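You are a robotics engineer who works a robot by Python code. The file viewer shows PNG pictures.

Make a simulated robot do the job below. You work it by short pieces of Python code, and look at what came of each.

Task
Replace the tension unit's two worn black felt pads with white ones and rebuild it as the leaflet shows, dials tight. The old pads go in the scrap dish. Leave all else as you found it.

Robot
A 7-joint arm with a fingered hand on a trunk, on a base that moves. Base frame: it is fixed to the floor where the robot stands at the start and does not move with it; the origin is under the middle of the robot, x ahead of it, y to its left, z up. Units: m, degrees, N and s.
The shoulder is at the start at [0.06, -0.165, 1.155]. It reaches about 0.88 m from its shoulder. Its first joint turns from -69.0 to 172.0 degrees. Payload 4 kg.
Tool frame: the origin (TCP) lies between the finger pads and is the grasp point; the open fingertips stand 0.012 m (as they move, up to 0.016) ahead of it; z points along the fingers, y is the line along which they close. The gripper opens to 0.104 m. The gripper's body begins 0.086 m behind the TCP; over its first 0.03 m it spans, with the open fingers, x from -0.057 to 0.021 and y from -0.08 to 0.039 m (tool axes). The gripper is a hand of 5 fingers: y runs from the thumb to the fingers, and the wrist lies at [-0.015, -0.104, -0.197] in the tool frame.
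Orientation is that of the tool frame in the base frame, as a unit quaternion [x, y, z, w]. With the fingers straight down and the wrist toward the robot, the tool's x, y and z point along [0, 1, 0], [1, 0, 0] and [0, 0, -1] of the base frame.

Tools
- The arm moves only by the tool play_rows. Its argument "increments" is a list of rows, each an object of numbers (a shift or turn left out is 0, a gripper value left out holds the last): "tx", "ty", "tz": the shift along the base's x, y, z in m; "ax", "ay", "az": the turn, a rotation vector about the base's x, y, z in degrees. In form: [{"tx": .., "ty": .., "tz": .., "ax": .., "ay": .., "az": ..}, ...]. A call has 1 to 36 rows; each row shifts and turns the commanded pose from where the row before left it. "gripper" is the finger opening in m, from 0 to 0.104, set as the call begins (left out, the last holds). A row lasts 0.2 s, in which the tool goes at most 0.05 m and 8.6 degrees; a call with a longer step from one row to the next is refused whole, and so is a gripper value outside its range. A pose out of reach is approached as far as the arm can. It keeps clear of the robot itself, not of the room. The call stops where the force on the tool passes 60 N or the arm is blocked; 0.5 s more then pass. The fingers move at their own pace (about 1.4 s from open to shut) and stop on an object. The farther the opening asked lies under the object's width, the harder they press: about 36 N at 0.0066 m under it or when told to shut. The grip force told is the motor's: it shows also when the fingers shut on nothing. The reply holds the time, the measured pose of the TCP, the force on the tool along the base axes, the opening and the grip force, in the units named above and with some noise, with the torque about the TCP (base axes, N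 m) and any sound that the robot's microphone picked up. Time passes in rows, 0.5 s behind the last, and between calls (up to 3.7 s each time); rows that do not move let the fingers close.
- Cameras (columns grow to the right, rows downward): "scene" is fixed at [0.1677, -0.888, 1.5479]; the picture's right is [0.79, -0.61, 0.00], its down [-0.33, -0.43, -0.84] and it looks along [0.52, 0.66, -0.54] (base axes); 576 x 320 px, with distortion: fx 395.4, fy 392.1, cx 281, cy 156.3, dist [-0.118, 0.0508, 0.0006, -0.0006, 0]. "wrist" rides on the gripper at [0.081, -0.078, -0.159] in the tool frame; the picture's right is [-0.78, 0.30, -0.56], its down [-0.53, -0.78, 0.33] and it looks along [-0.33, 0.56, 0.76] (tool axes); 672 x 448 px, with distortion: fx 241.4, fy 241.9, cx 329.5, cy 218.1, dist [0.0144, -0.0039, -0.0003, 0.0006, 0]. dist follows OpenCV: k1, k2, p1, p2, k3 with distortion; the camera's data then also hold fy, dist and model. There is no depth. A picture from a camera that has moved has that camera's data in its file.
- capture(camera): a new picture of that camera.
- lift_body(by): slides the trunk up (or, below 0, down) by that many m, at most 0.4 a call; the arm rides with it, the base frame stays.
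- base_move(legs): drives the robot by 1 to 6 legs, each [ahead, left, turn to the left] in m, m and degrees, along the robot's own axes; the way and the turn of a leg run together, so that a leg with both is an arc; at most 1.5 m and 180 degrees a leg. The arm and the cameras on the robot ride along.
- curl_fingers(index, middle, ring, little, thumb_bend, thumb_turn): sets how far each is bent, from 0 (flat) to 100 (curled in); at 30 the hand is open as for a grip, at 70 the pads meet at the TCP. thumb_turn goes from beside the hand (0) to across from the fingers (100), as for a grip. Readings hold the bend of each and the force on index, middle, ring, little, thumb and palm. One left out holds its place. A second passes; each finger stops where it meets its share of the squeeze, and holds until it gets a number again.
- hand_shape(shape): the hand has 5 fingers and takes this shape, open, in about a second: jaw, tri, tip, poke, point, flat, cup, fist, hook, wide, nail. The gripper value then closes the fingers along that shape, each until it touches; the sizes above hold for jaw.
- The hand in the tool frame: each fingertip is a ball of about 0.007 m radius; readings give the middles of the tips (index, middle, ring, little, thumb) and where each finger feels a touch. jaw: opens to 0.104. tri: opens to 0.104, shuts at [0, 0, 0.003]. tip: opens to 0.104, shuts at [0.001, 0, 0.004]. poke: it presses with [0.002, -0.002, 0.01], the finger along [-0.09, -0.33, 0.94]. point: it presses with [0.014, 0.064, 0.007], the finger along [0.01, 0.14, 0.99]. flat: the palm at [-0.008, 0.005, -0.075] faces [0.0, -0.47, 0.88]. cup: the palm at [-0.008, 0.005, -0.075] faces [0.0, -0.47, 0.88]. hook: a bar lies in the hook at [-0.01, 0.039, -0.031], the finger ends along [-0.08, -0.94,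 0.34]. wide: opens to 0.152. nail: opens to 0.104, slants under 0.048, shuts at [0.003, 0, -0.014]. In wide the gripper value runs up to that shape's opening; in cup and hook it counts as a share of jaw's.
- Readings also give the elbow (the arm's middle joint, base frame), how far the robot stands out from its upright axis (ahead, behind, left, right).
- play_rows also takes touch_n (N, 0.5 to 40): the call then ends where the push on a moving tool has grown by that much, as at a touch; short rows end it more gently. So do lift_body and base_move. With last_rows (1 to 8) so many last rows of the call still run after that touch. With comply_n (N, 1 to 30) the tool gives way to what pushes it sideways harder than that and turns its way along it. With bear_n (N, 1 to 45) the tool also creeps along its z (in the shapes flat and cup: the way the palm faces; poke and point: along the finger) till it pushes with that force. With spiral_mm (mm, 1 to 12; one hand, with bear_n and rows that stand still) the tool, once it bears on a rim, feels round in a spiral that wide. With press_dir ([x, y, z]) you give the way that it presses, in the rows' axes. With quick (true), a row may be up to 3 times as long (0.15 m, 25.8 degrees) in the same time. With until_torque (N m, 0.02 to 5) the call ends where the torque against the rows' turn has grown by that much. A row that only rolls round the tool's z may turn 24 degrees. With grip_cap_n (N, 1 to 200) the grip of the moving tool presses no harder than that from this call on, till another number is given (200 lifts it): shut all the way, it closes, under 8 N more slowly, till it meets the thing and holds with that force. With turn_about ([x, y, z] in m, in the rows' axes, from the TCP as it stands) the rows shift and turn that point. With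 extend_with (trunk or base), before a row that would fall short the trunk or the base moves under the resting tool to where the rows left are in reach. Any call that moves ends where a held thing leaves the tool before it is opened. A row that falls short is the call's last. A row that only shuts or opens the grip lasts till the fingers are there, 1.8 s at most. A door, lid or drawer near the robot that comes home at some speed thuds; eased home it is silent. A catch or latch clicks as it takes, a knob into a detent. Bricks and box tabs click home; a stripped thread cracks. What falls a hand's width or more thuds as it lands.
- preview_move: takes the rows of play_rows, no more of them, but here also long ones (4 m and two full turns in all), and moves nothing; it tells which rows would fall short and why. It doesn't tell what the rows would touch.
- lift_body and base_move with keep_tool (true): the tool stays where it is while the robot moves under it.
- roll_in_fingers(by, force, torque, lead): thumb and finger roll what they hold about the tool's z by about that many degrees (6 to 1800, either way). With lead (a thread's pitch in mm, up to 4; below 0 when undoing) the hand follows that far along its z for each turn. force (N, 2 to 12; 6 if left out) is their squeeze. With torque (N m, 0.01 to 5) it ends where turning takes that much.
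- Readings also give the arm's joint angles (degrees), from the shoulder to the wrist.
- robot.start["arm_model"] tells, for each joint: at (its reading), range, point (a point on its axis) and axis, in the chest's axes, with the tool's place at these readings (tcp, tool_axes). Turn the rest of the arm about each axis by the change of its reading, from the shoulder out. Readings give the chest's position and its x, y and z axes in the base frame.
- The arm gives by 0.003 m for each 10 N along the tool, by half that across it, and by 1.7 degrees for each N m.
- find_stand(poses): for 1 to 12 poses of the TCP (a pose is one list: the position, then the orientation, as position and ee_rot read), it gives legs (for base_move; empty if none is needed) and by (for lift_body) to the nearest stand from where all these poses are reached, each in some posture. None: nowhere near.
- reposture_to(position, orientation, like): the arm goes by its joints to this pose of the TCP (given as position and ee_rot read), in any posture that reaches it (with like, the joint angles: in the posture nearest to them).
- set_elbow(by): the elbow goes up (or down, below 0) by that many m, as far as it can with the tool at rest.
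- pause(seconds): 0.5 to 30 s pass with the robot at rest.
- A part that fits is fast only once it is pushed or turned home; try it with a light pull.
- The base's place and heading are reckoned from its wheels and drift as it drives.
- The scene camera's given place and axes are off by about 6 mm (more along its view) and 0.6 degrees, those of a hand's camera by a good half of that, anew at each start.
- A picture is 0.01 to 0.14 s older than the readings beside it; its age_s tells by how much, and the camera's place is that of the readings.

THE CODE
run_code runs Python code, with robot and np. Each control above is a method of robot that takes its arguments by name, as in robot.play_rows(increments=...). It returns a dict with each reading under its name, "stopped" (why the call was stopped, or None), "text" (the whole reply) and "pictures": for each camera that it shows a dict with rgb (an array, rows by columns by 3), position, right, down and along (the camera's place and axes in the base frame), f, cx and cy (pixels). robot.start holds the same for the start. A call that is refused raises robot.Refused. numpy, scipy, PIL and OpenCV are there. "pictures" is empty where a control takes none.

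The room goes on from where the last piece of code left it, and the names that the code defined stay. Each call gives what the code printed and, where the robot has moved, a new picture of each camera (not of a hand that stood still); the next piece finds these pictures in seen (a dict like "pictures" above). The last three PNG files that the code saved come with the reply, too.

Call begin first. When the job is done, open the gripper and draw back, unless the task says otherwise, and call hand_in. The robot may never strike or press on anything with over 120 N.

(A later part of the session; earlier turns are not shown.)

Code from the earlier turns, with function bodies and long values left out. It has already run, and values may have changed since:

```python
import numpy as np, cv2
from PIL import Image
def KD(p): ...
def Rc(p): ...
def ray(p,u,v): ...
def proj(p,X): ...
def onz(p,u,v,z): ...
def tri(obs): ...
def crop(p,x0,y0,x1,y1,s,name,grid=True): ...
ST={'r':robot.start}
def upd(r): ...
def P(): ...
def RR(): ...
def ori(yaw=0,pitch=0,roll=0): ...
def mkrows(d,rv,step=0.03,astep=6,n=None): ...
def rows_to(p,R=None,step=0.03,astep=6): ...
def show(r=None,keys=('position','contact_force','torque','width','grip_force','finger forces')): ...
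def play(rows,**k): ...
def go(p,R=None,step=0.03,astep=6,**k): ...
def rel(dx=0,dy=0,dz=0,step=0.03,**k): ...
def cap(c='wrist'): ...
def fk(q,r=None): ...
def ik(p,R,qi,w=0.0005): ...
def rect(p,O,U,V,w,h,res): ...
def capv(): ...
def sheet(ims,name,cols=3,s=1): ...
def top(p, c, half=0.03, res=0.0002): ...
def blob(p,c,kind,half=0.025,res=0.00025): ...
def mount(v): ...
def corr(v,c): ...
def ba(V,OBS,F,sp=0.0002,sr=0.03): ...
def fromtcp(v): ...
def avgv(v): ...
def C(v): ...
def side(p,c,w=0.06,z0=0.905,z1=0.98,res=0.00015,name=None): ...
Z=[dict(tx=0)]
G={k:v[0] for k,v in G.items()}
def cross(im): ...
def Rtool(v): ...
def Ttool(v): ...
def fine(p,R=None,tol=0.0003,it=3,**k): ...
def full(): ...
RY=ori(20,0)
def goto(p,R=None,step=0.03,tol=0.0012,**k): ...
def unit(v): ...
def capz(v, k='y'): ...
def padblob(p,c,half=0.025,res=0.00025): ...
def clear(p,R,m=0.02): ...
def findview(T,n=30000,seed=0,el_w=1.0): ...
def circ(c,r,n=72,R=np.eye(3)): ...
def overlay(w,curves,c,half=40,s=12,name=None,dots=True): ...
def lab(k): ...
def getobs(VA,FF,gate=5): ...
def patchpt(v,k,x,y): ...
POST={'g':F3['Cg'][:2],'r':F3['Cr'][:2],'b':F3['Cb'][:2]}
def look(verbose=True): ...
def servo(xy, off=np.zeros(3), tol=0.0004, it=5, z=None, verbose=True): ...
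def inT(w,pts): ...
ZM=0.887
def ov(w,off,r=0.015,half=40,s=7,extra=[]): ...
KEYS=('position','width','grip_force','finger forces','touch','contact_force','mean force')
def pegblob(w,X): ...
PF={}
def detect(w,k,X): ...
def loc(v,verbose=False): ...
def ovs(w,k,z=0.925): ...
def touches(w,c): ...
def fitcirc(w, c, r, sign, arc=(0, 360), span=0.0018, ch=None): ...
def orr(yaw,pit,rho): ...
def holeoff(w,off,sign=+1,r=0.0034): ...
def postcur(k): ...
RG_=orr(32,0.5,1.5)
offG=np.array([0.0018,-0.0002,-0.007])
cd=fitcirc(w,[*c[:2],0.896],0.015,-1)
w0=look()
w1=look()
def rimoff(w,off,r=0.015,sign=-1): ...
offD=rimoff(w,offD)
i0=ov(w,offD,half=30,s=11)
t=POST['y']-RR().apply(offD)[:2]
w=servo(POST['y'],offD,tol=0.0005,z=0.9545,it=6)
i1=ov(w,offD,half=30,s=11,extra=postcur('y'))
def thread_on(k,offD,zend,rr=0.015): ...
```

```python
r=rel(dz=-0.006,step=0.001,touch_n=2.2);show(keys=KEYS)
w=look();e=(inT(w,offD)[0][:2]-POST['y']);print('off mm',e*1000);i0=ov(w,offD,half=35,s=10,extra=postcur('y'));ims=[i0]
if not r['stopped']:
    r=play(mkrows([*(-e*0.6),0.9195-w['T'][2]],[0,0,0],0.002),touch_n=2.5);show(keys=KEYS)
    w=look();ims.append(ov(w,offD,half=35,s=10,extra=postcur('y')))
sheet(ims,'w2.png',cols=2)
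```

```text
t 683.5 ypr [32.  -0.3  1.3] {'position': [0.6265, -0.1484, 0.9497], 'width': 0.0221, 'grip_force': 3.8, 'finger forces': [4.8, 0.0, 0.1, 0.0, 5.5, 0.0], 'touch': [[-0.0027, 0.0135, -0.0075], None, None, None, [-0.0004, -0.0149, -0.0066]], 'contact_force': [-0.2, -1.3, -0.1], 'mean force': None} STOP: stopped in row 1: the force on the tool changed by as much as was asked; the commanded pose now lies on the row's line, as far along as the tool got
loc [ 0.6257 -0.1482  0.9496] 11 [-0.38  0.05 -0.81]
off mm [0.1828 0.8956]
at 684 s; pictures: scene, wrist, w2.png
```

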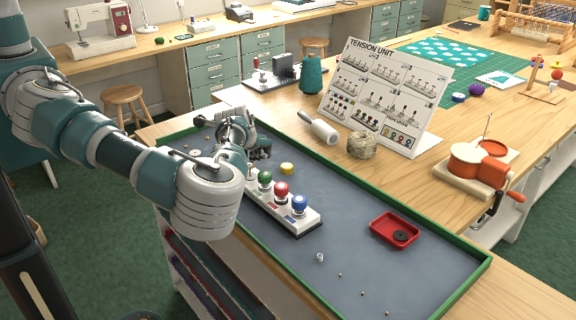

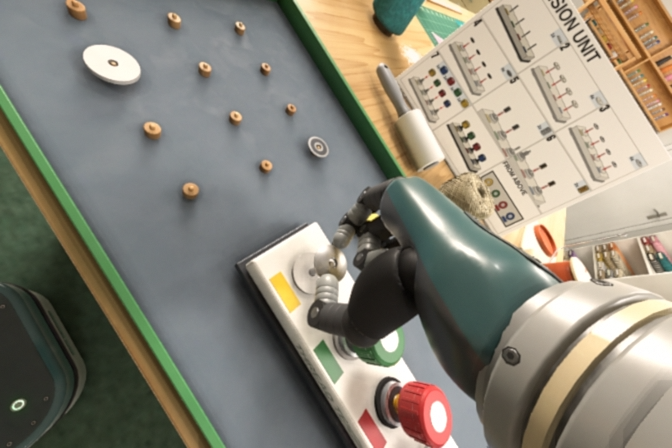

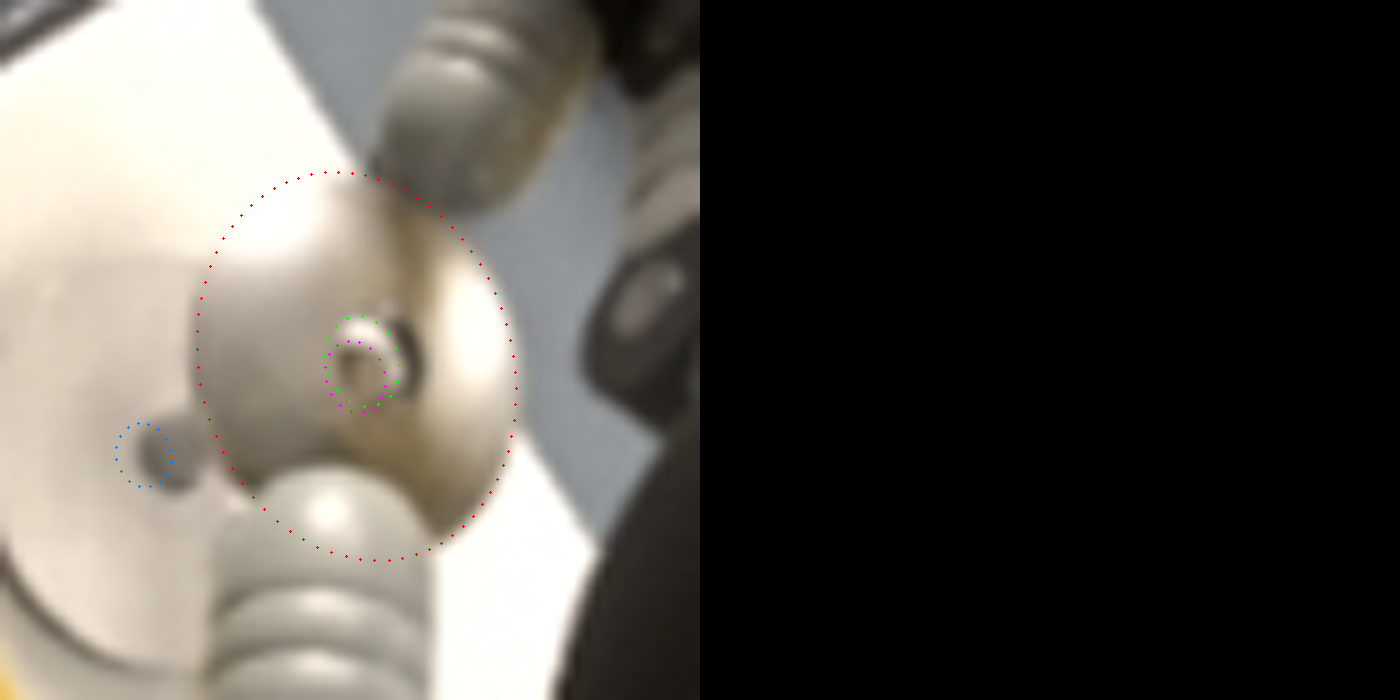

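```python
r=play([dict(tx=-0.0004,ty=-0.0008)]+Z*3);show(keys=KEYS)
w=look();print('off mm',(inT(w,offD)[0][:2]-POST['y'])*1000)
r=rel(dz=-0.006,step=0.001,touch_n=2.5);show(keys=KEYS)
w=look();e=(inT(w,offD)[0][:2]-POST['y']);print('off mm',e*1000);i0=ov(w,offD,half=35,s=10,extra=postcur('y'));ims=[i0]
if not r['stopped']:
    r=play(mkrows([*(-e*0.6),0.9195-w['T'][2]],[0,0,0],0.002),touch_n=3);show(keys=KEYS)
    w=look();ims.append(ov(w,offD,half=35,s=10,extra=postcur('y')))
sheet(ims,'w2.png',cols=2)
```

```text
t 684.4 ypr [32.  -0.3  1.3] {'position': [0.6243, -0.1489, 0.9497], 'width': 0.022, 'grip_force': 4.4, 'finger forces': [4.9, 0.0, 0.0, 0.0, 4.9, 0.0], 'touch': [[-0.0021, 0.0124, -0.0082], None, None, None, [-0.0019, -0.0146, -0.0072]], 'contact_force': [0.2, -0.9, 0.0], 'mean force': [0.0, -0.39, 0.09]}  
loc [ 0.6253 -0.1493  0.95  ] 11 [ 1.2  -0.08 -0.87]
off mm [-0.2159 -0.1905]
t 685.9 ypr [32.  -0.3  1.3] {'position': [0.6253, -0.1496, 0.9441], 'width': 0.022, 'grip_force': 3.7, 'finger forces': [5.1, 0.0, 0.0, 0.0, 4.1, 0.0], 'touch': [[-0.0014, 0.0129, -0.008], None, None, None, [-0.0004, -0.0142, -0.0065]], 'contact_force': [1.0, -0.3, 0.1], 'mean force': None}  
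loc [ 0.6245 -0.1495  0.9439] 10 [-0.2  -0.4  -0.67]
off mm [-0.9959 -0.3852]
t 688.8 ypr [32.  -0.3  1.3] {'position': [0.6258, -0.1487, 0.9194], 'width': 0.022, 'grip_force': 4.0, 'finger forces': [4.8, 0.0, 0.1, 0.1, 4.7, 0.1], 'touch': [[-0.0021, 0.0129, -0.008], None, None, None, [-0.001, -0.0139, -0.0069]], 'contact_force': [0.3, -0.8, 0.2], 'mean force': None}  
loc [ 0.6256 -0.1495  0.9201] 9 [ 0.21  0.1  -0.54]
at 689 s; pictures: scene, wrist, w2.png
```

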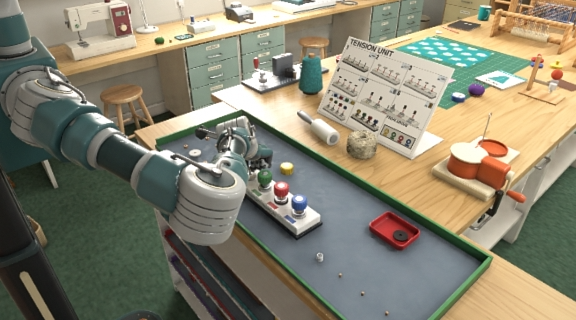

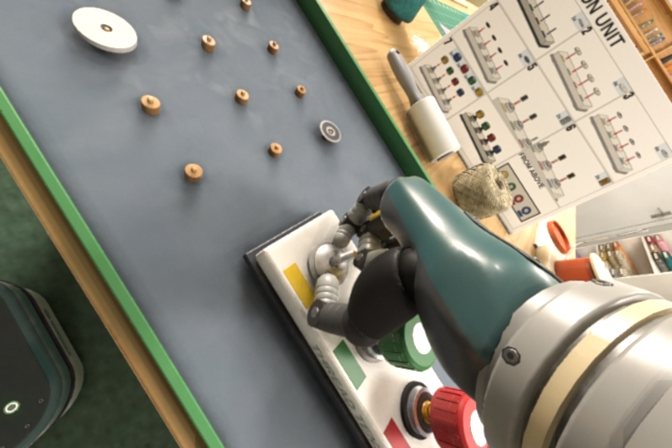

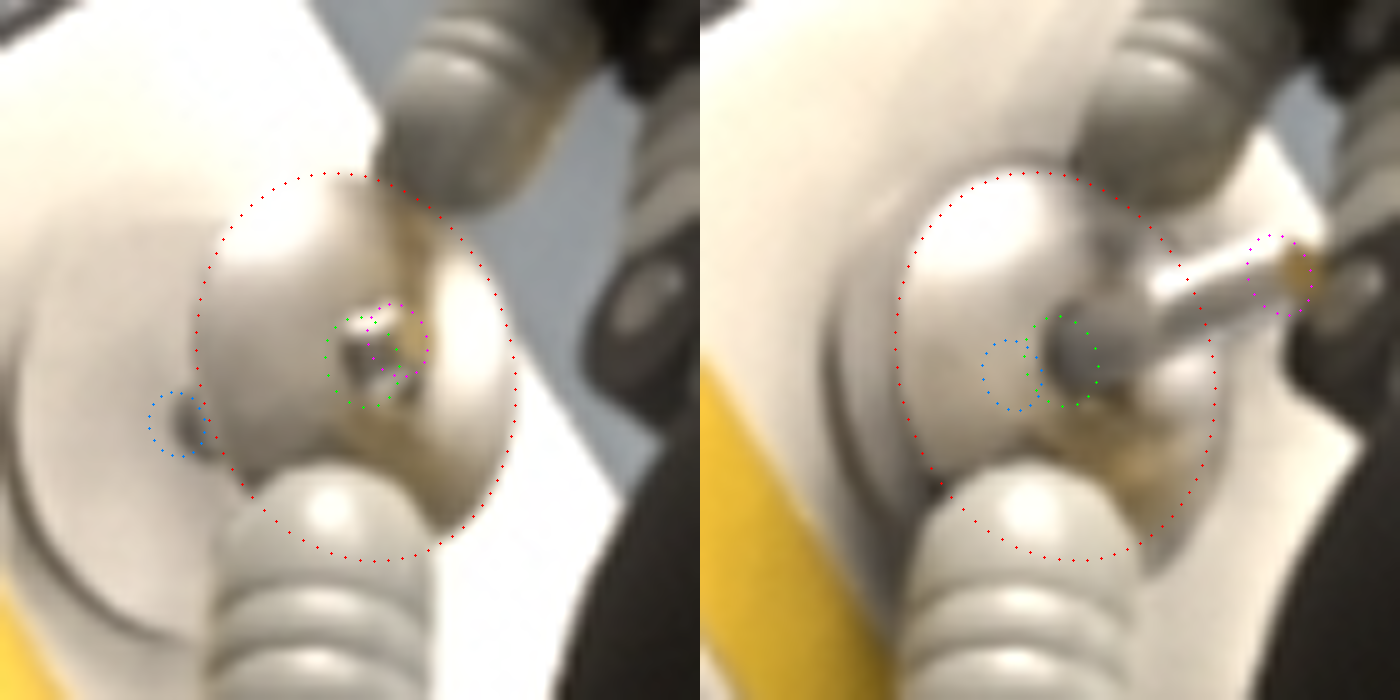

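```python
r=rel(dz=-0.001,touch_n=2)
play(Z*5,gripper=0.036);show(keys=KEYS)
r=rel(dz=0.055,step=0.006);show(keys=KEYS)
w=look();i0=overlay(w,[circ([*POST['y'],0.9255],0.015),circ([*POST['y'],0.9215],0.018)],[*POST['y'],0.93],35,10)
def pick_upper_from_peg(c):
    global w,w0,w1
    t=c[:2]-RG_.apply(offG)[:2]
    go([*t,0.975],RG_,step=0.02);goto([*t,0.912],RG_,step=0.015)
    w=look();cd=fitcirc(w,[*c[:2],0.899],0.015,-1);print(cd,c)
    i1=overlay(w,[circ(cd[0],0.015)],cd[0],35,10)
    play(Z*3,gripper=0.0345)
    rel(dz=-0.017,step=0.005,touch_n=2);show(keys=KEYS)
    w=servo(cd[0][:2],offG,tol=0.0005,z=0.8902,it=8)
    r=play(Z*10,gripper=0.0,grip_cap_n=4);show(keys=KEYS+('fingertips',))
    w0=look();touches(w0,cd[0]);o=w0['Rt'].T@(np.array([*cd[0][:2],0.899])-w0['T']);print(o)
    r=play([dict(tz=0.003)]*4+Z*2);show(keys=KEYS)
    w1=look();return o,[i1,ov(w1,o,half=35,s=10)]
offD,ims=pick_upper_from_peg(PF['c0'])
sheet([i0]+ims,'w2.png',cols=3)
```

```text
t 691.4 ypr [32.  -0.3  1.3] {'position': [0.6242, -0.1489, 0.9171], 'width': 0.0359, 'grip_force': 0.1, 'finger forces': [0.0, 0.1, 0.0, 0.0, 0.0, 0.0], 'touch': None, 'contact_force': [-0.3, 0.1, -0.5], 'mean force': [-0.01, 0.16, 0.33]}  
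t 693.7 ypr [32.  -0.4  1.4] {'position': [0.6251, -0.1486, 0.9728], 'width': 0.0359, 'grip_force': 0.1, 'finger forces': [0.0, 0.0, 0.0, 0.1, 0.0, 0.0], 'touch': None, 'contact_force': [0.3, -0.1, -0.5], 'mean force': None}  
loc [ 0.625  -0.149   0.9733] 12 [ 0.12 -0.09 -0.01]
loc [ 0.7418 -0.029   0.9108] 7 [-0.3   0.81 -0.22]
(array([ 0.7415, -0.0271,  0.899 ]), np.float64(0.0149913183584724), 63) [ 0.741  -0.0278  0.8925]
t 699.8 ypr [31.7 -0.8  1.8] {'position': [0.741, -0.0291, 0.896], 'width': 0.0345, 'grip_force': 0.1, 'finger forces': [0.0, 0.0, 0.0, 0.1, 0.0, 0.0], 'touch': None, 'contact_force': [0.2, -1.0, -0.4], 'mean force': None}  
  err mm [ 1.75  1.28 -5.3 ] 7
  err mm [ 0.    0.29 -0.48] 7
t 703.5 ypr [31.7 -0.8  1.8] {'position': [0.7438, -0.0296, 0.8903], 'width': 0.0202, 'grip_force': 4.1, 'finger forces': [4.3, 0.1, 0.0, 0.1, 6.3, 0.0], 'touch': [[-0.0013, 0.0125, -0.0072], None, None, None, [0.0018, -0.0147, -0.008]], 'contact_force': [0.3, 0.0, -0.8], 'mean force': [0.06, 0.13, 0.35], 'fingertips': [[0.0034, 0.0159, -0.0131], [-0.0096, -0.003, -0.0547], [-0.0252, -0.0069, -0.062], [-0.0373, -0.0068, -0.0677], [0.0035, -0.0198, -0.0141]]}  
loc [ 0.7427 -0.0287  0.8907] 7 [-0.09 -0.16 -0.72]
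  touch i r 13.1 z 0.8981
  touch t r 14.6 z 0.8986
[ 0.0022 -0.0001 -0.0082]
t 704.8 ypr [31.7 -1.   1.7] {'position': [0.7428, -0.0281, 0.9022], 'width': 0.02, 'grip_force': 3.9, 'finger forces': [4.2, 0.0, 0.1, 0.0, 6.5, 0.0], 'touch': [[0.0, 0.0115, -0.0074], None, None, None, [0.0023, -0.015, -0.0087]], 'contact_force': [-0.5, -0.2, 0.3], 'mean force': [-0.02, 0.08, 0.17]}  
loc [ 0.7429 -0.0283  0.9021] 7 [-0.1  -0.01  0.1 ]
at 705 s; pictures: scene, wrist
```

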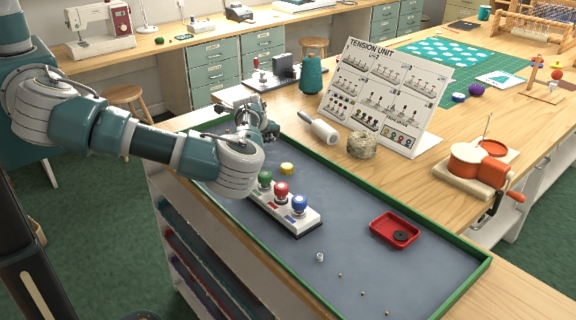

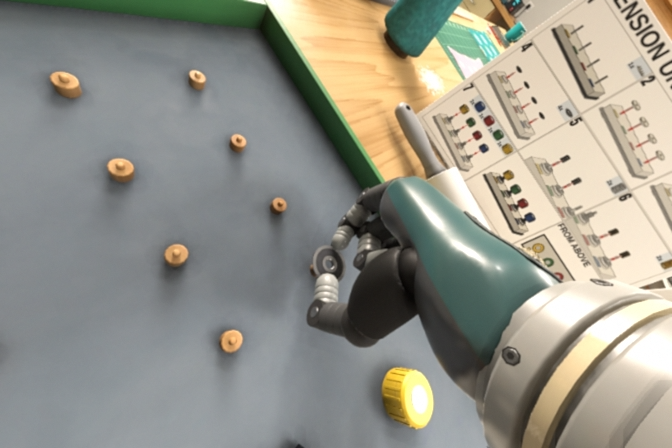

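```python
def ringoff(w,off):
    c=inT(w,off)[0]
    c1=c.copy()
    for i in range(2): c1,rr,n=fitcirc(w,c1,0.0122,+1,span=0.0014)
    c2=c.copy()
    for i in range(2): c2,r2,n2=fitcirc(w,c2,0.0062,-1,span=0.0014)
    o1=w['Rt'].T@(c1-w['T']);o2=w['Rt'].T@(c2-w['T']);print('ring',o1,round(rr,4),n,o2,round(r2,4),n2);return (o1+o2)/2
offD=ringoff(w1,offD)
rel(dz=0.065,step=0.015);w=look();offD=ringoff(w,offD);i2=ov(w,offD,half=30,s=10)
t=POST['y']-RR().apply(offD)[:2]
go([*t,0.967],step=0.015);play(Z)
w=look();rel(dz=0.957-w['T'][2],step=0.005)
w=servo(POST['y'],offD,tol=0.0005,z=0.9565,it=6)
i3=ov(w,offD,half=30,s=10,extra=postcur('y'));sheet([i0[50:650,50:650],i2,i3],'w2.png',cols=3)
```

```text
ring [ 0.0023 -0.0012 -0.0082] 0.0123 60 [ 0.0023 -0.0011 -0.0082] 0.0066 72
loc [ 0.7416 -0.0293  0.967 ] 9 [-0.52  0.05 -0.07]
ring [ 0.0023 -0.0012 -0.0082] 0.0124 60 [ 0.0023 -0.0012 -0.0082] 0.0066 72
loc [ 0.6257 -0.1486  0.9669] 13 [ 0.11 -0.22  0.28]
  err mm [ 1.69 -1.74 -0.29] 12
  err mm [-0.42  0.55  0.28] 12
  err mm [-0.2   0.5   0.48] 12
  err mm [-0.27 -0.24  0.77] 11
  err mm [-0.64 -0.08 -0.17] 12
  err mm [0.17 1.26 0.57] 13
  err mm [0.3  0.11 0.11] 12
at 713 s; pictures: scene, wrist, w2.png
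```

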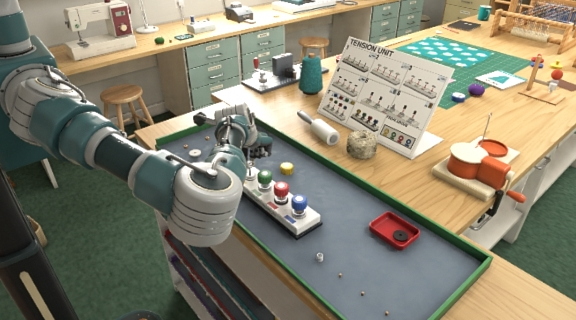

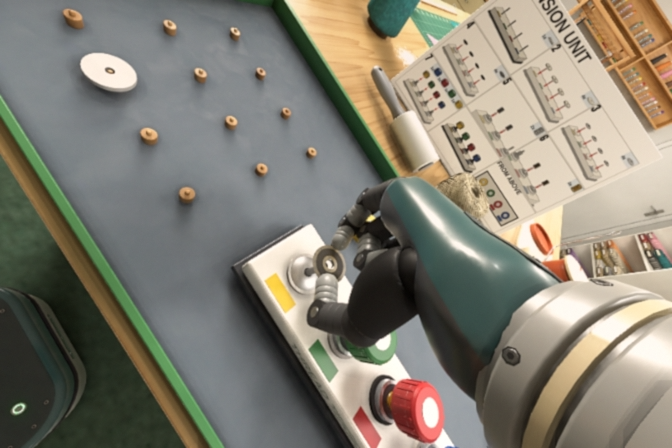

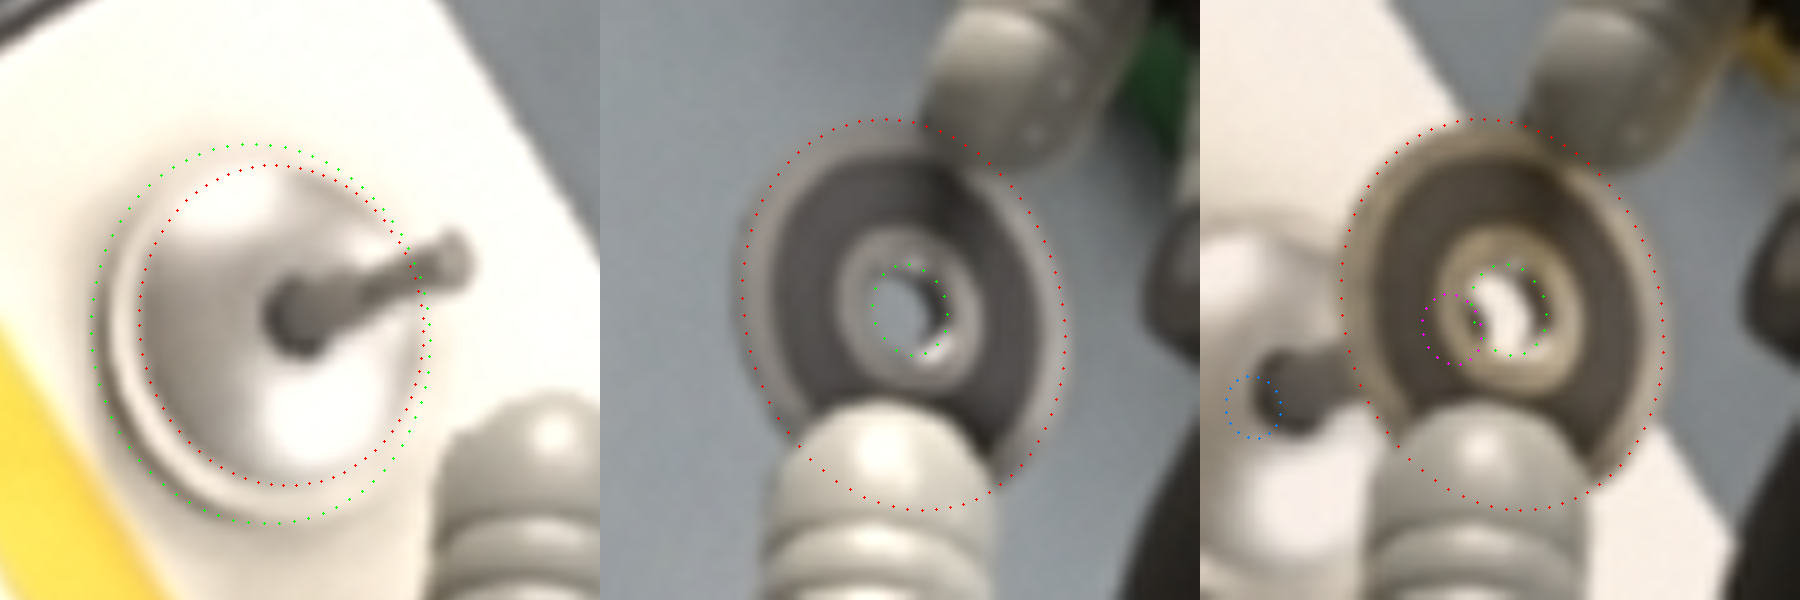

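```python
def thread_on(k,offD,zin,zend,rr=0.015,tries=4):
    global w
    ims=[]
    for i in range(tries):
        r=rel(dz=zin-w['T'][2],step=0.001,touch_n=2.2)
        w=look(False);e=(inT(w,offD)[0][:2]-POST[k]);print('z',w['T'][2].round(4),'off mm',(e*1000).round(2),r['contact_force'],r['width'],r['stopped'])
        if r['stopped'] and 'left' in r['stopped']: break
        if not r['stopped']: break
        play([dict(tx=float(-e[0]),ty=float(-e[1]))]+Z*2);w=look(False)
    ims.append(ov(w,offD,rr,half=35,s=10,extra=postcur(k)));ok=False
    if not r['stopped']:
        r=play(mkrows([*(-e*0.6),zend-w['T'][2]],[0,0,0],0.002),touch_n=3);show(keys=KEYS)
        w=look();ims.append(ov(w,offD,rr,half=35,s=10,extra=postcur(k)));ok=not r['stopped']
    sheet(ims,'w2.png',cols=2);return ok
print(thread_on('y',offD,0.9455,0.9255))
```

```text
z 0.9466 off mm [-0.18  0.58] [0.1, -1.1, 0.1] 0.02 None
t 717.4 ypr [31.6 -0.9  1.7] {'position': [0.6261, -0.1477, 0.9394], 'width': 0.0197, 'grip_force': 4.5, 'finger forces': [6.4, 0.0, 0.0, 0.0, 10.3, 0.0], 'touch': [[0.0007, 0.0115, -0.0078], None, None, None, [0.0025, -0.0164, -0.0078]], 'contact_force': [-1.2, -2.4, 0.4], 'mean force': None} STOP: stopped in row 5: the force on the tool changed by as much as was asked; the commanded pose now lies on the row's line, as far along as the tool got
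loc [ 0.6276 -0.1479  0.9395] 12 [ 0.65 -0.1  -0.2 ]
False
at 717 s; pictures: scene, wrist, w2.png
```

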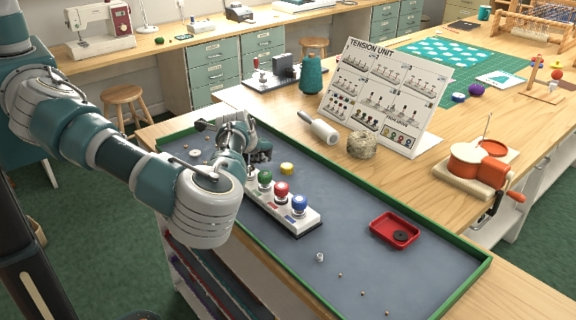

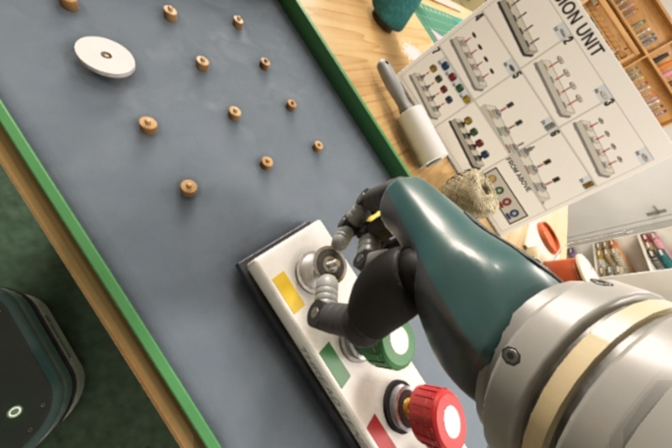

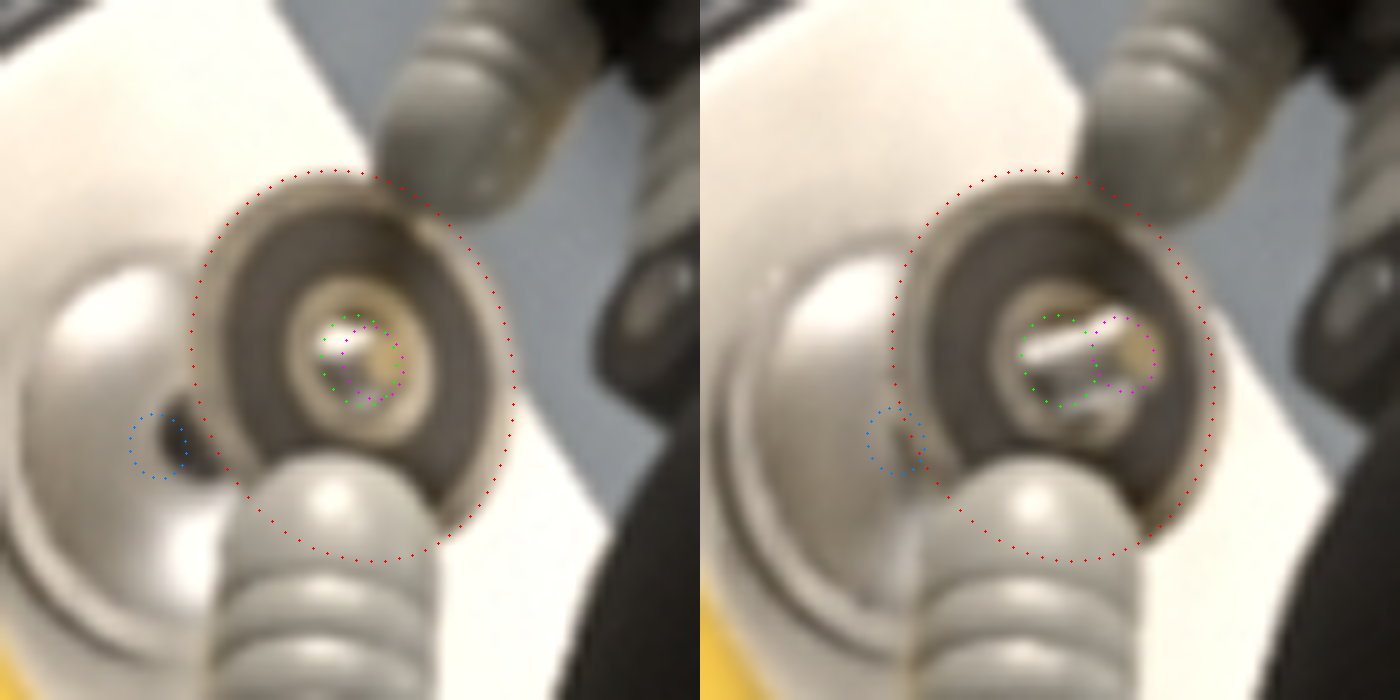

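```python
def slide(k,off,zend,tries=5,tn=3):
    global w
    for i in range(tries):
        w=look(False);e=(inT(w,off)[0][:2]-POST[k]);dz=zend-w['T'][2]
        print('z',w['T'][2].round(4),'off mm',(e*1000).round(2),ST['r']['contact_force'],ST['r']['width'])
        if abs(dz)<0.0012: return True
        if np.linalg.norm(e)>0.0007: play([dict(tx=float(-0.8*e[0]),ty=float(-0.8*e[1]))]+Z)
        r=rel(dz=dz,step=0.002,touch_n=tn)
        if r['stopped'] and 'left' in r['stopped']: print(r['stopped']);return False
    return False
ok=slide('y',offD,0.9248);print(ok)
if ok:
    play(Z*5,gripper=0.036);show(keys=KEYS)
    r=rel(dz=0.05,step=0.006);show(keys=KEYS)
w=look();overlay(w,[circ([*POST['y'],0.932],0.015),circ([*POST['y'],0.9215],0.018)],[*POST['y'],0.93],35,10,'w2.png');
```

```text
z 0.9396 off mm [0.44 1.19] [-1.2, -2.4, 0.4] 0.0197
z 0.9244 off mm [-0.55  0.34] [0.0, -0.5, -0.1] 0.0195
True
t 721.8 ypr [31.6 -1.1  1.6] {'position': [0.6262, -0.1479, 0.9238], 'width': 0.037, 'grip_force': 0.1, 'finger forces': [0.1, 0.0, 0.0, 0.0, 0.0, 0.0], 'touch': None, 'contact_force': [-0.2, 1.4, -0.2], 'mean force': [0.07, -0.2, 0.04]}  
t 724.1 ypr [31.6 -1.1  1.6] {'position': [0.625, -0.1494, 0.9741], 'width': 0.037, 'grip_force': 0.1, 'finger forces': [0.0, 0.1, 0.0, 0.0, 0.0, 0.0], 'touch': None, 'contact_force': [-0.1, -0.2, -0.6], 'mean force': None}  
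loc [ 0.6254 -0.1492  0.9739] 13 [ 0.24  0.1  -0.06]
at 724 s; pictures: scene, wrist, w2.png
```

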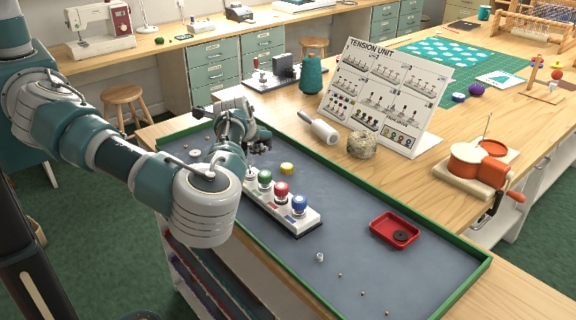

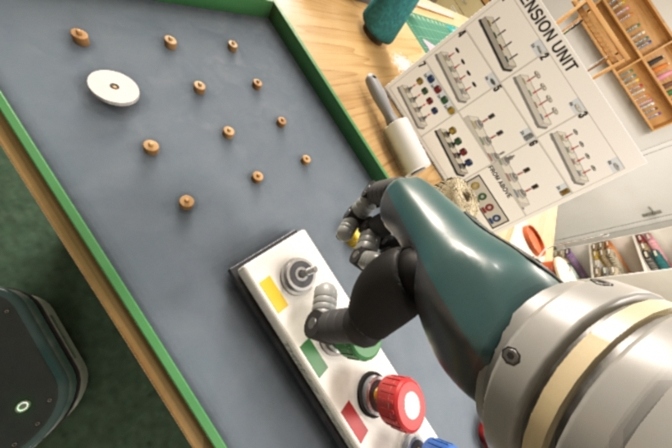

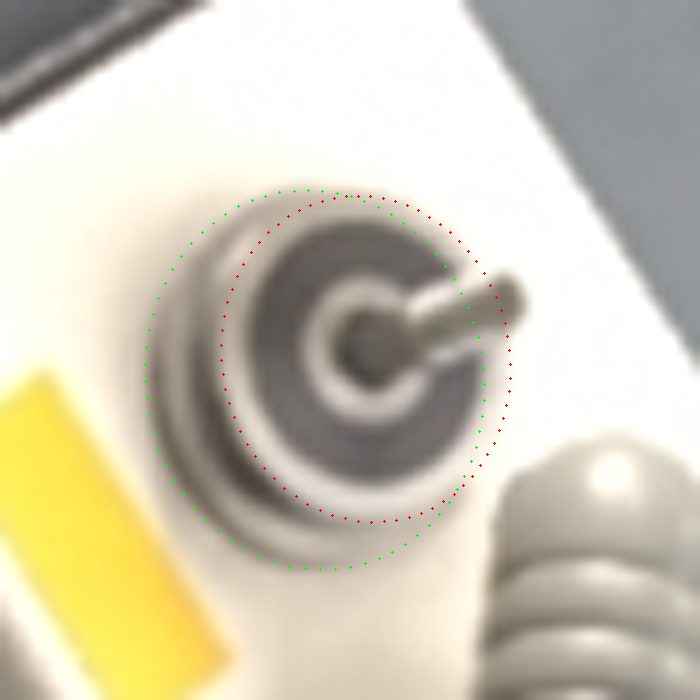

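```python
rel(dz=0.05)
upd(robot.hand_shape(shape='tip'));play(Z*4,gripper=0.03)
def springfit(w,c):
    c=np.array(c,float)
    for i in range(3): c,rr,n=fitcirc(w,c,0.0043,+1,span=0.0016)
    print('spring top',c,round(rr,4),n);return c
def pick_spring(c):
    global w,w0,w1
    go([*c[:2],1.02],RY);goto([*c[:2],0.925],RY,step=0.02)
    w=look();cs=springfit(w,[*c[:2],ZM+0.016]);i0=overlay(w,[circ(cs,0.0066,30),circ(cs-[0,0,0.016],0.0066,30)],cs,25,12)
    rel(dz=-0.022,step=0.005,touch_n=2);show(keys=KEYS)
    w=servo(cs[:2],np.array([0.0003,0,0.004]),tol=0.0006,z=0.9,it=5)
    r=play(Z*8,gripper=0.0,grip_cap_n=4);show(keys=KEYS)
    w0=look();o=w0['Rt'].T@(cs-w0['T']);print(o)
    r=rel(dz=0.025,step=0.004);show(keys=KEYS)
    w1=look();cs2=springfit(w1,inT(w1,o)[0]);o2=w1['Rt'].T@(cs2-w1['T']);print(o2)
    i1=overlay(w1,[circ(cs2,0.0066,30),circ(cs2-[0,0,0.016],0.0066,30)],cs2,25,12)
    sheet([i0,i1],'w2.png',cols=2);return o2
offS=pick_spring(G['s0'])
```

```text
loc [ 0.5948 -0.4644  0.9255] 2 [-0.08 -0.12 -0.57]
spring top [ 0.5952 -0.4624  0.903 ] 0.0044 72
t 735.6 ypr [20.2 -0.1 -0.1] {'position': [0.595, -0.4663, 0.9038], 'width': 0.0324, 'grip_force': 0.1, 'finger forces': [0.0, 0.0, 0.1, 0.0, 0.0, 0.0], 'touch': None, 'contact_force': [-0.3, 0.2, -0.5], 'mean force': None}  
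  err mm [ 0.47  3.72 -3.23] 1
  err mm [-0.65  0.29  0.05] 2
  err mm [-0.39 -0.1  -1.09] 2
  err mm [ 0.08  0.14 -0.22] 2
t 740.3 ypr [20.2 -0.1 -0.1] {'position': [0.5951, -0.4627, 0.9008], 'width': 0.0119, 'grip_force': 4.2, 'finger forces': [3.6, 0.1, 0.0, 0.0, 3.6, 0.0], 'touch': [[0.0009, 0.0072, 0.0048], None, None, None, [0.0013, -0.0061, 0.0036]], 'contact_force': [0.1, 0.1, 0.3], 'mean force': [0.08, 0.09, 0.19]}  
loc [ 0.5952 -0.4628  0.9002] 2 [-0.12 -0.1  -0.44]
[ 0.0004  0.0002 -0.0028]
t 742.0 ypr [20.2 -0.1 -0.2] {'position': [0.5945, -0.4621, 0.9262], 'width': 0.0119, 'grip_force': 4.2, 'finger forces': [3.6, 0.1, 0.1, 0.1, 3.7, 0.0], 'touch': [[0.0013, 0.0073, 0.0038], None, None, None, [0.0011, -0.006, 0.0032]], 'contact_force': [-0.3, 0.1, -0.1], 'mean force': None}  
loc [ 0.5948 -0.4626  0.9257] 2 [ 0.07  0.23 -0.  ]
spring top [ 0.5973 -0.4627  0.9285] 0.005 72
[-0.001   0.0023 -0.0028]
at 742 s; pictures: scene, wrist, w2.png
```

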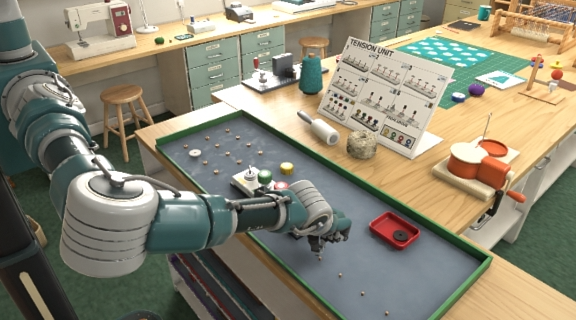

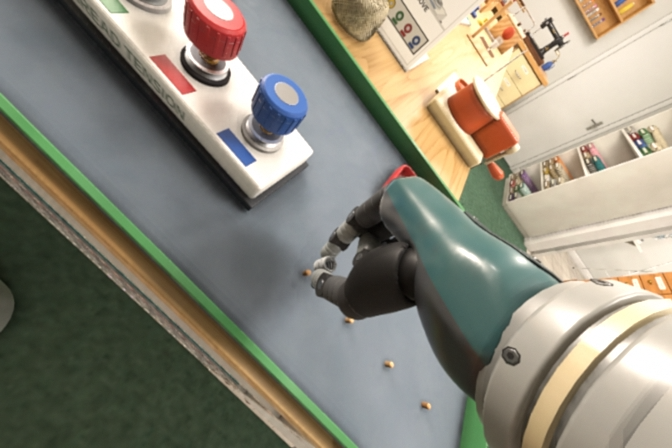

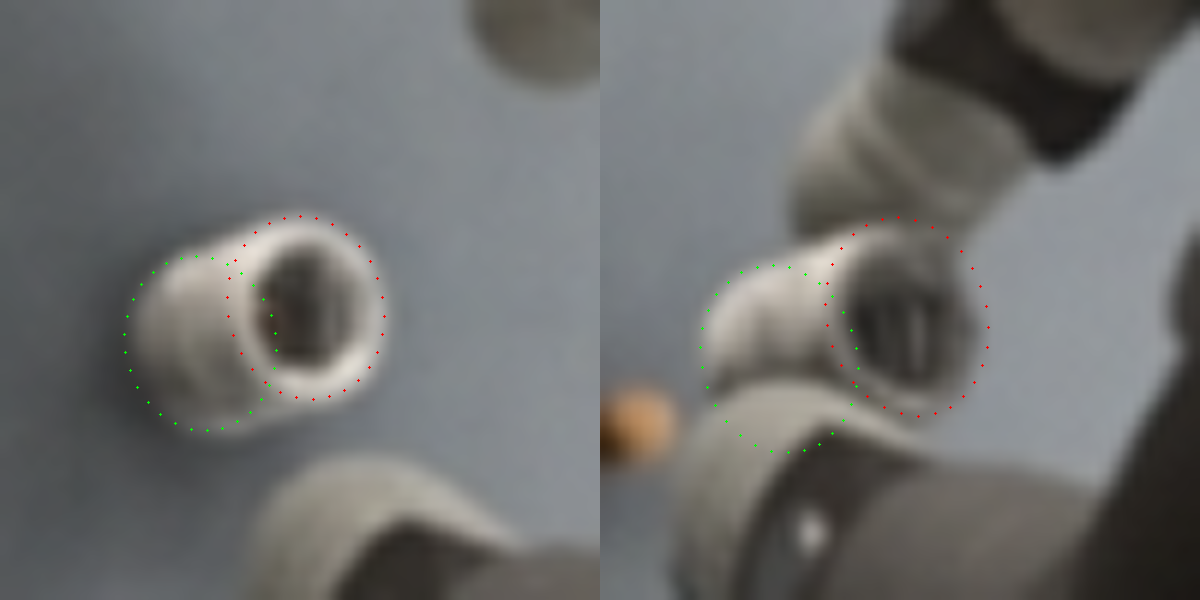

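```python
o1=np.array([0.0004,0.0002,-0.0028])
def sov(w,o,s=16): return overlay(w,[inT(w,circ(o,0.0066,30)),inT(w,circ(o+[0,0,0.016],0.0066,30))],inT(w,o1)[0],19,s)
print(ST['r']['fingertips'])
sheet([sov(w,o1),sov(w0,o1),sov(w1,o1)],'w2.png',cols=3)
```

```text
[[0.0016, 0.0116, 0.0039], [-0.0085, -0.0027, -0.0533], [-0.0246, -0.0057, -0.0614], [-0.0361, -0.0071, -0.0677], [0.0002, -0.0125, 0.0024]]
at 742 s; pictures: w2.png
```

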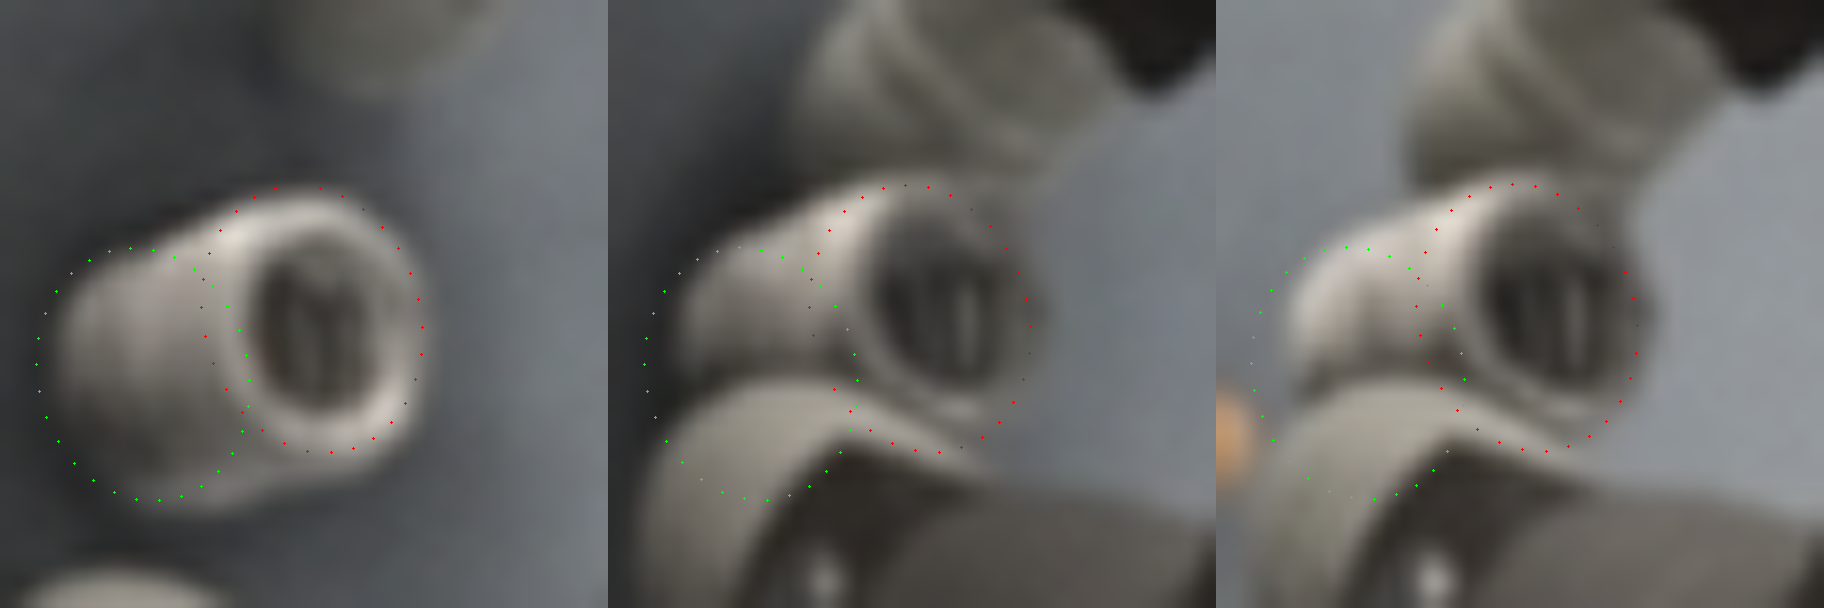

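```python
offS=np.array([-0.0007,0.0019,0.0132])
def place_spring(k,offS):
    global w
    rel(dz=0.10)
    t=POST[k]-RY.apply(offS)[:2]
    go([*t,1.02],RY,step=0.025);goto([*t,0.9765],RY,step=0.012)
    w=servo(POST[k],offS,tol=0.0005,z=0.975,it=6)
    def so(w): return overlay(w,[inT(w,circ(offS,0.0066,30)),inT(w,circ(offS-[0,0,0.016],0.0066,30))]+postcur(k),inT(w,offS)[0],28,10)
    ims=[so(w)]
    r=rel(dz=-0.014,step=0.001,touch_n=2);show(keys=KEYS);w=look();ims.append(so(w))
    if not r['stopped']:
        r=rel(dz=0.9432-w['T'][2],step=0.0015,touch_n=2.2);show(keys=KEYS);w=look();ims.append(so(w))
    sheet(ims,'w2.png',cols=3)
place_spring('y',offS)
```

```text
err mm [-0.92 -0.77 -1.11] 15
  err mm [-0.6  -0.66 -0.29] 14
  err mm [-0.78 -0.24 -0.68] 14
  err mm [-0.58  0.63 -0.63] 13
  err mm [-0.62  0.51 -0.59] 14
  err mm [1.24 0.2  0.51] 14
  err mm [0.22 0.08 0.35] 13
t 755.2 ypr [20.   0.3 -0. ] {'position': [0.6217, -0.1482, 0.9596], 'width': 0.0092, 'grip_force': 4.4, 'finger forces': [3.5, 0.1, 0.1, 0.0, 3.4, 0.0], 'touch': [[0.0015, 0.0066, 0.0039], None, None, None, [0.0008, -0.0047, 0.0031]], 'contact_force': [0.4, -0.3, 0.0], 'mean force': None}  
loc [ 0.6222 -0.1483  0.9603] 13 [ 0.78 -0.44 -0.19]
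t 758.4 ypr [20.   0.3 -0. ] {'position': [0.6248, -0.1482, 0.9453], 'width': 0.0096, 'grip_force': 4.0, 'finger forces': [3.5, 0.1, 0.0, 0.0, 3.5, 0.0], 'touch': [[0.0011, 0.0073, 0.0038], None, None, None, [0.0007, -0.0051, 0.0033]], 'contact_force': [0.3, 0.5, 0.8], 'mean force': None} STOP: stopped in row 12: the force on the tool changed by as much as was asked; the commanded pose now lies on the row's line, as far along as the tool got
loc [ 0.624  -0.148   0.9446] 12 [ 0.29  0.2  -0.38]
at 758 s; pictures: scene, wrist, w2.png
```

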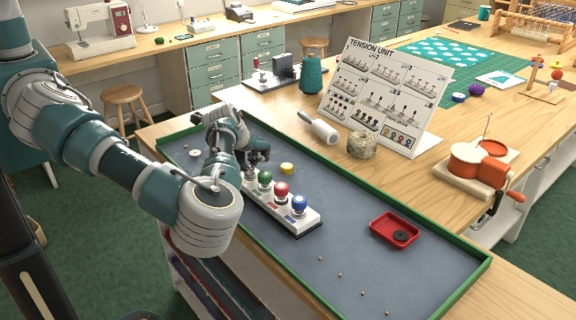

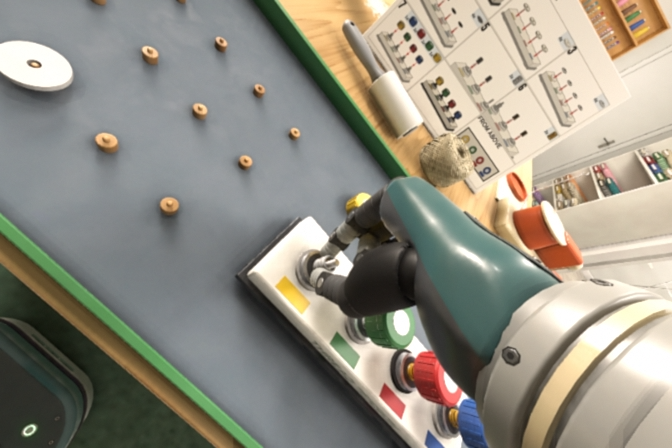

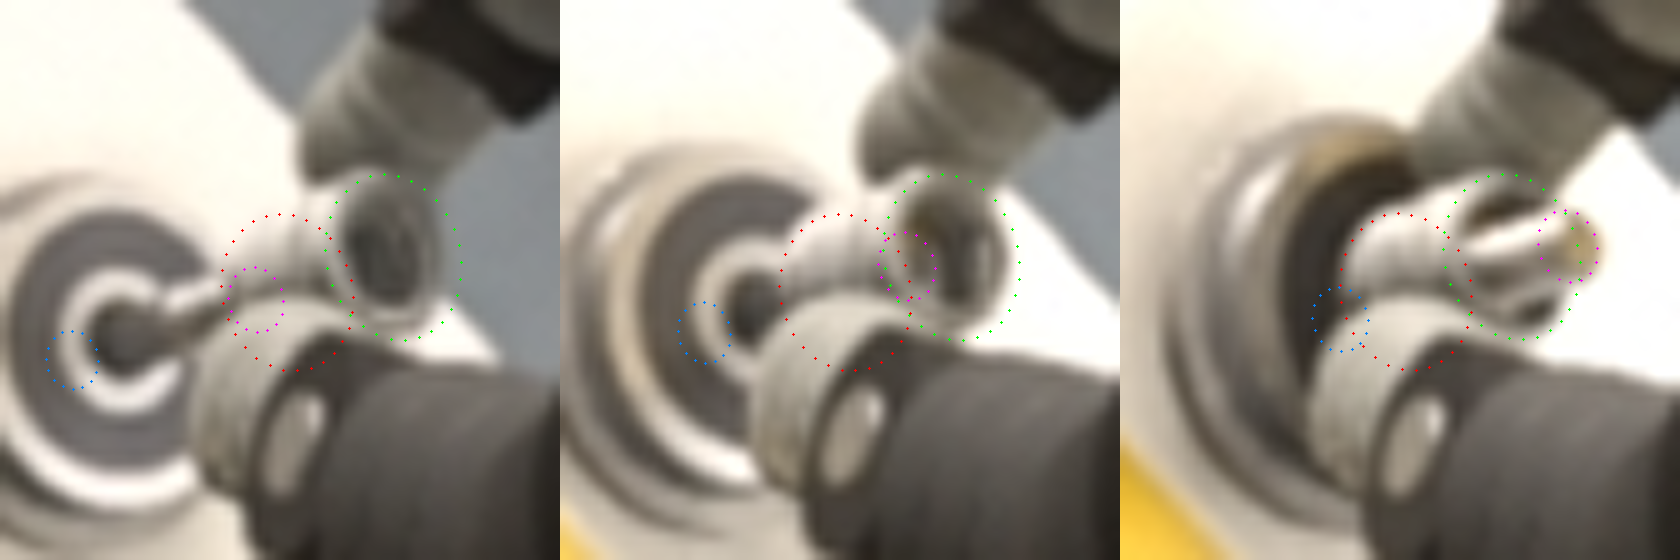

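```python
play(Z*5,gripper=0.03);rel(dz=0.045,step=0.008)
w=look();i0=overlay(w,[circ([*POST['y'],0.948],0.0066,30),circ([*POST['y'],0.932],0.015)],[*POST['y'],0.935],30,10)
def capfit(w,c):
    c=np.array(c,float)
    b=blob(w,c,'C')
    if b is None: print('no cap');return None
    X=onz(w,*b[0],c[2]);print('cap',X,round(b[1]));return X
def pick_dial(xy):
    global w,w0,w1
    play(Z*2,gripper=0.052)
    go([*xy,0.99],RY);goto([*xy,0.935],RY,step=0.02)
    w=look();cs=capfit(w,[*xy,0.909])
    rel(dz=-0.03,step=0.006,touch_n=2.5);show(keys=KEYS)
    w=servo(cs[:2],np.array([0.0003,0.0005,0.004]),tol=0.0006,z=0.901,it=5)
    cs2=capfit(w,cs)
    r=play(Z*8,gripper=0.0,grip_cap_n=8);show(keys=KEYS)
    w0=look();cs3=capfit(w0,cs)
    r=rel(dz=0.025,step=0.005);show(keys=KEYS)
    w1=look();o=w0['Rt'].T@((cs3 if cs3 is not None else cs)-w0['T']);print(o)
    cs4=capfit(w1,inT(w1,o)[0])
    if cs4 is not None: o=w1['Rt'].T@(cs4-w1['T'])
    print(o);return o
offK=pick_dial([0.7465,-0.150])
def dov(w,o,extra=[]): return overlay(w,[inT(w,circ(o,0.0088,30)),inT(w,circ(o+[0,0,0.003],0.018)),inT(w,circ(o+[0,0,0.022],0.018))]+extra,inT(w,o+[0,0,0.008])[0],36,10)
sheet([i0,dov(w1,offK)],'w2.png',cols=2)
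```

```text
loc [ 0.6232 -0.1487  0.9893] 14 [ 0.2  -0.05 -0.13]
loc [ 0.7467 -0.1501  0.9351] 4 [ 0.14 -0.09 -0.05]
cap [ 0.7482 -0.1523  0.909 ] 247
t 768.4 ypr [20.  -0.2  0.1] {'position': [0.746, -0.1498, 0.9048], 'width': 0.0503, 'grip_force': 0.0, 'finger forces': [0.0, 0.0, 0.0, 0.0, 0.0, 0.1], 'touch': None, 'contact_force': [-0.6, -0.1, -0.8], 'mean force': None}  
  err mm [ 1.79 -2.79 -3.38] 3
  err mm [-0.94 -2.1   0.97] 3
  err mm [0.42 1.91 0.19] 3
  err mm [ 0.34  0.94 -1.34] 3
  err mm [-0.33 -0.1  -0.49] 3
cap [ 0.7485 -0.152   0.909 ] 226
t 773.3 ypr [19.8 -0.1  0.1] {'position': [0.7471, -0.1529, 0.9006], 'width': 0.0301, 'grip_force': 7.9, 'finger forces': [7.2, 0.0, 0.1, 0.0, 7.2, 0.1], 'touch': [[-0.0002, 0.0148, 0.0031], None, None, None, [0.0007, -0.0191, 0.0023]], 'contact_force': [0.1, -0.6, 0.1], 'mean force': [0.07, -0.13, 0.12]}  
loc [ 0.7482 -0.1527  0.9013] 3 [ 0.05 -0.81  0.03]
cap [ 0.748  -0.1529  0.909 ] 230
t 774.8 ypr [19.8 -0.2 -0. ] {'position': [0.7487, -0.1523, 0.9257], 'width': 0.0301, 'grip_force': 8.2, 'finger forces': [7.2, 0.1, 0.0, 0.0, 7.0, 0.0], 'touch': [[0.0003, 0.0153, 0.0034], None, None, None, [-0.0006, -0.0187, 0.0021]], 'contact_force': [-0.4, -0.3, -0.5], 'mean force': None}  
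loc [ 0.7485 -0.1518  0.9257] 4 [-0.14  0.17 -0.58]
[-0.0001 -0.0002 -0.0077]
cap [ 0.7482 -0.152   0.9333] 229
[-0.     -0.0003 -0.0077]
at 775 s; pictures: scene, wrist, w2.png
```

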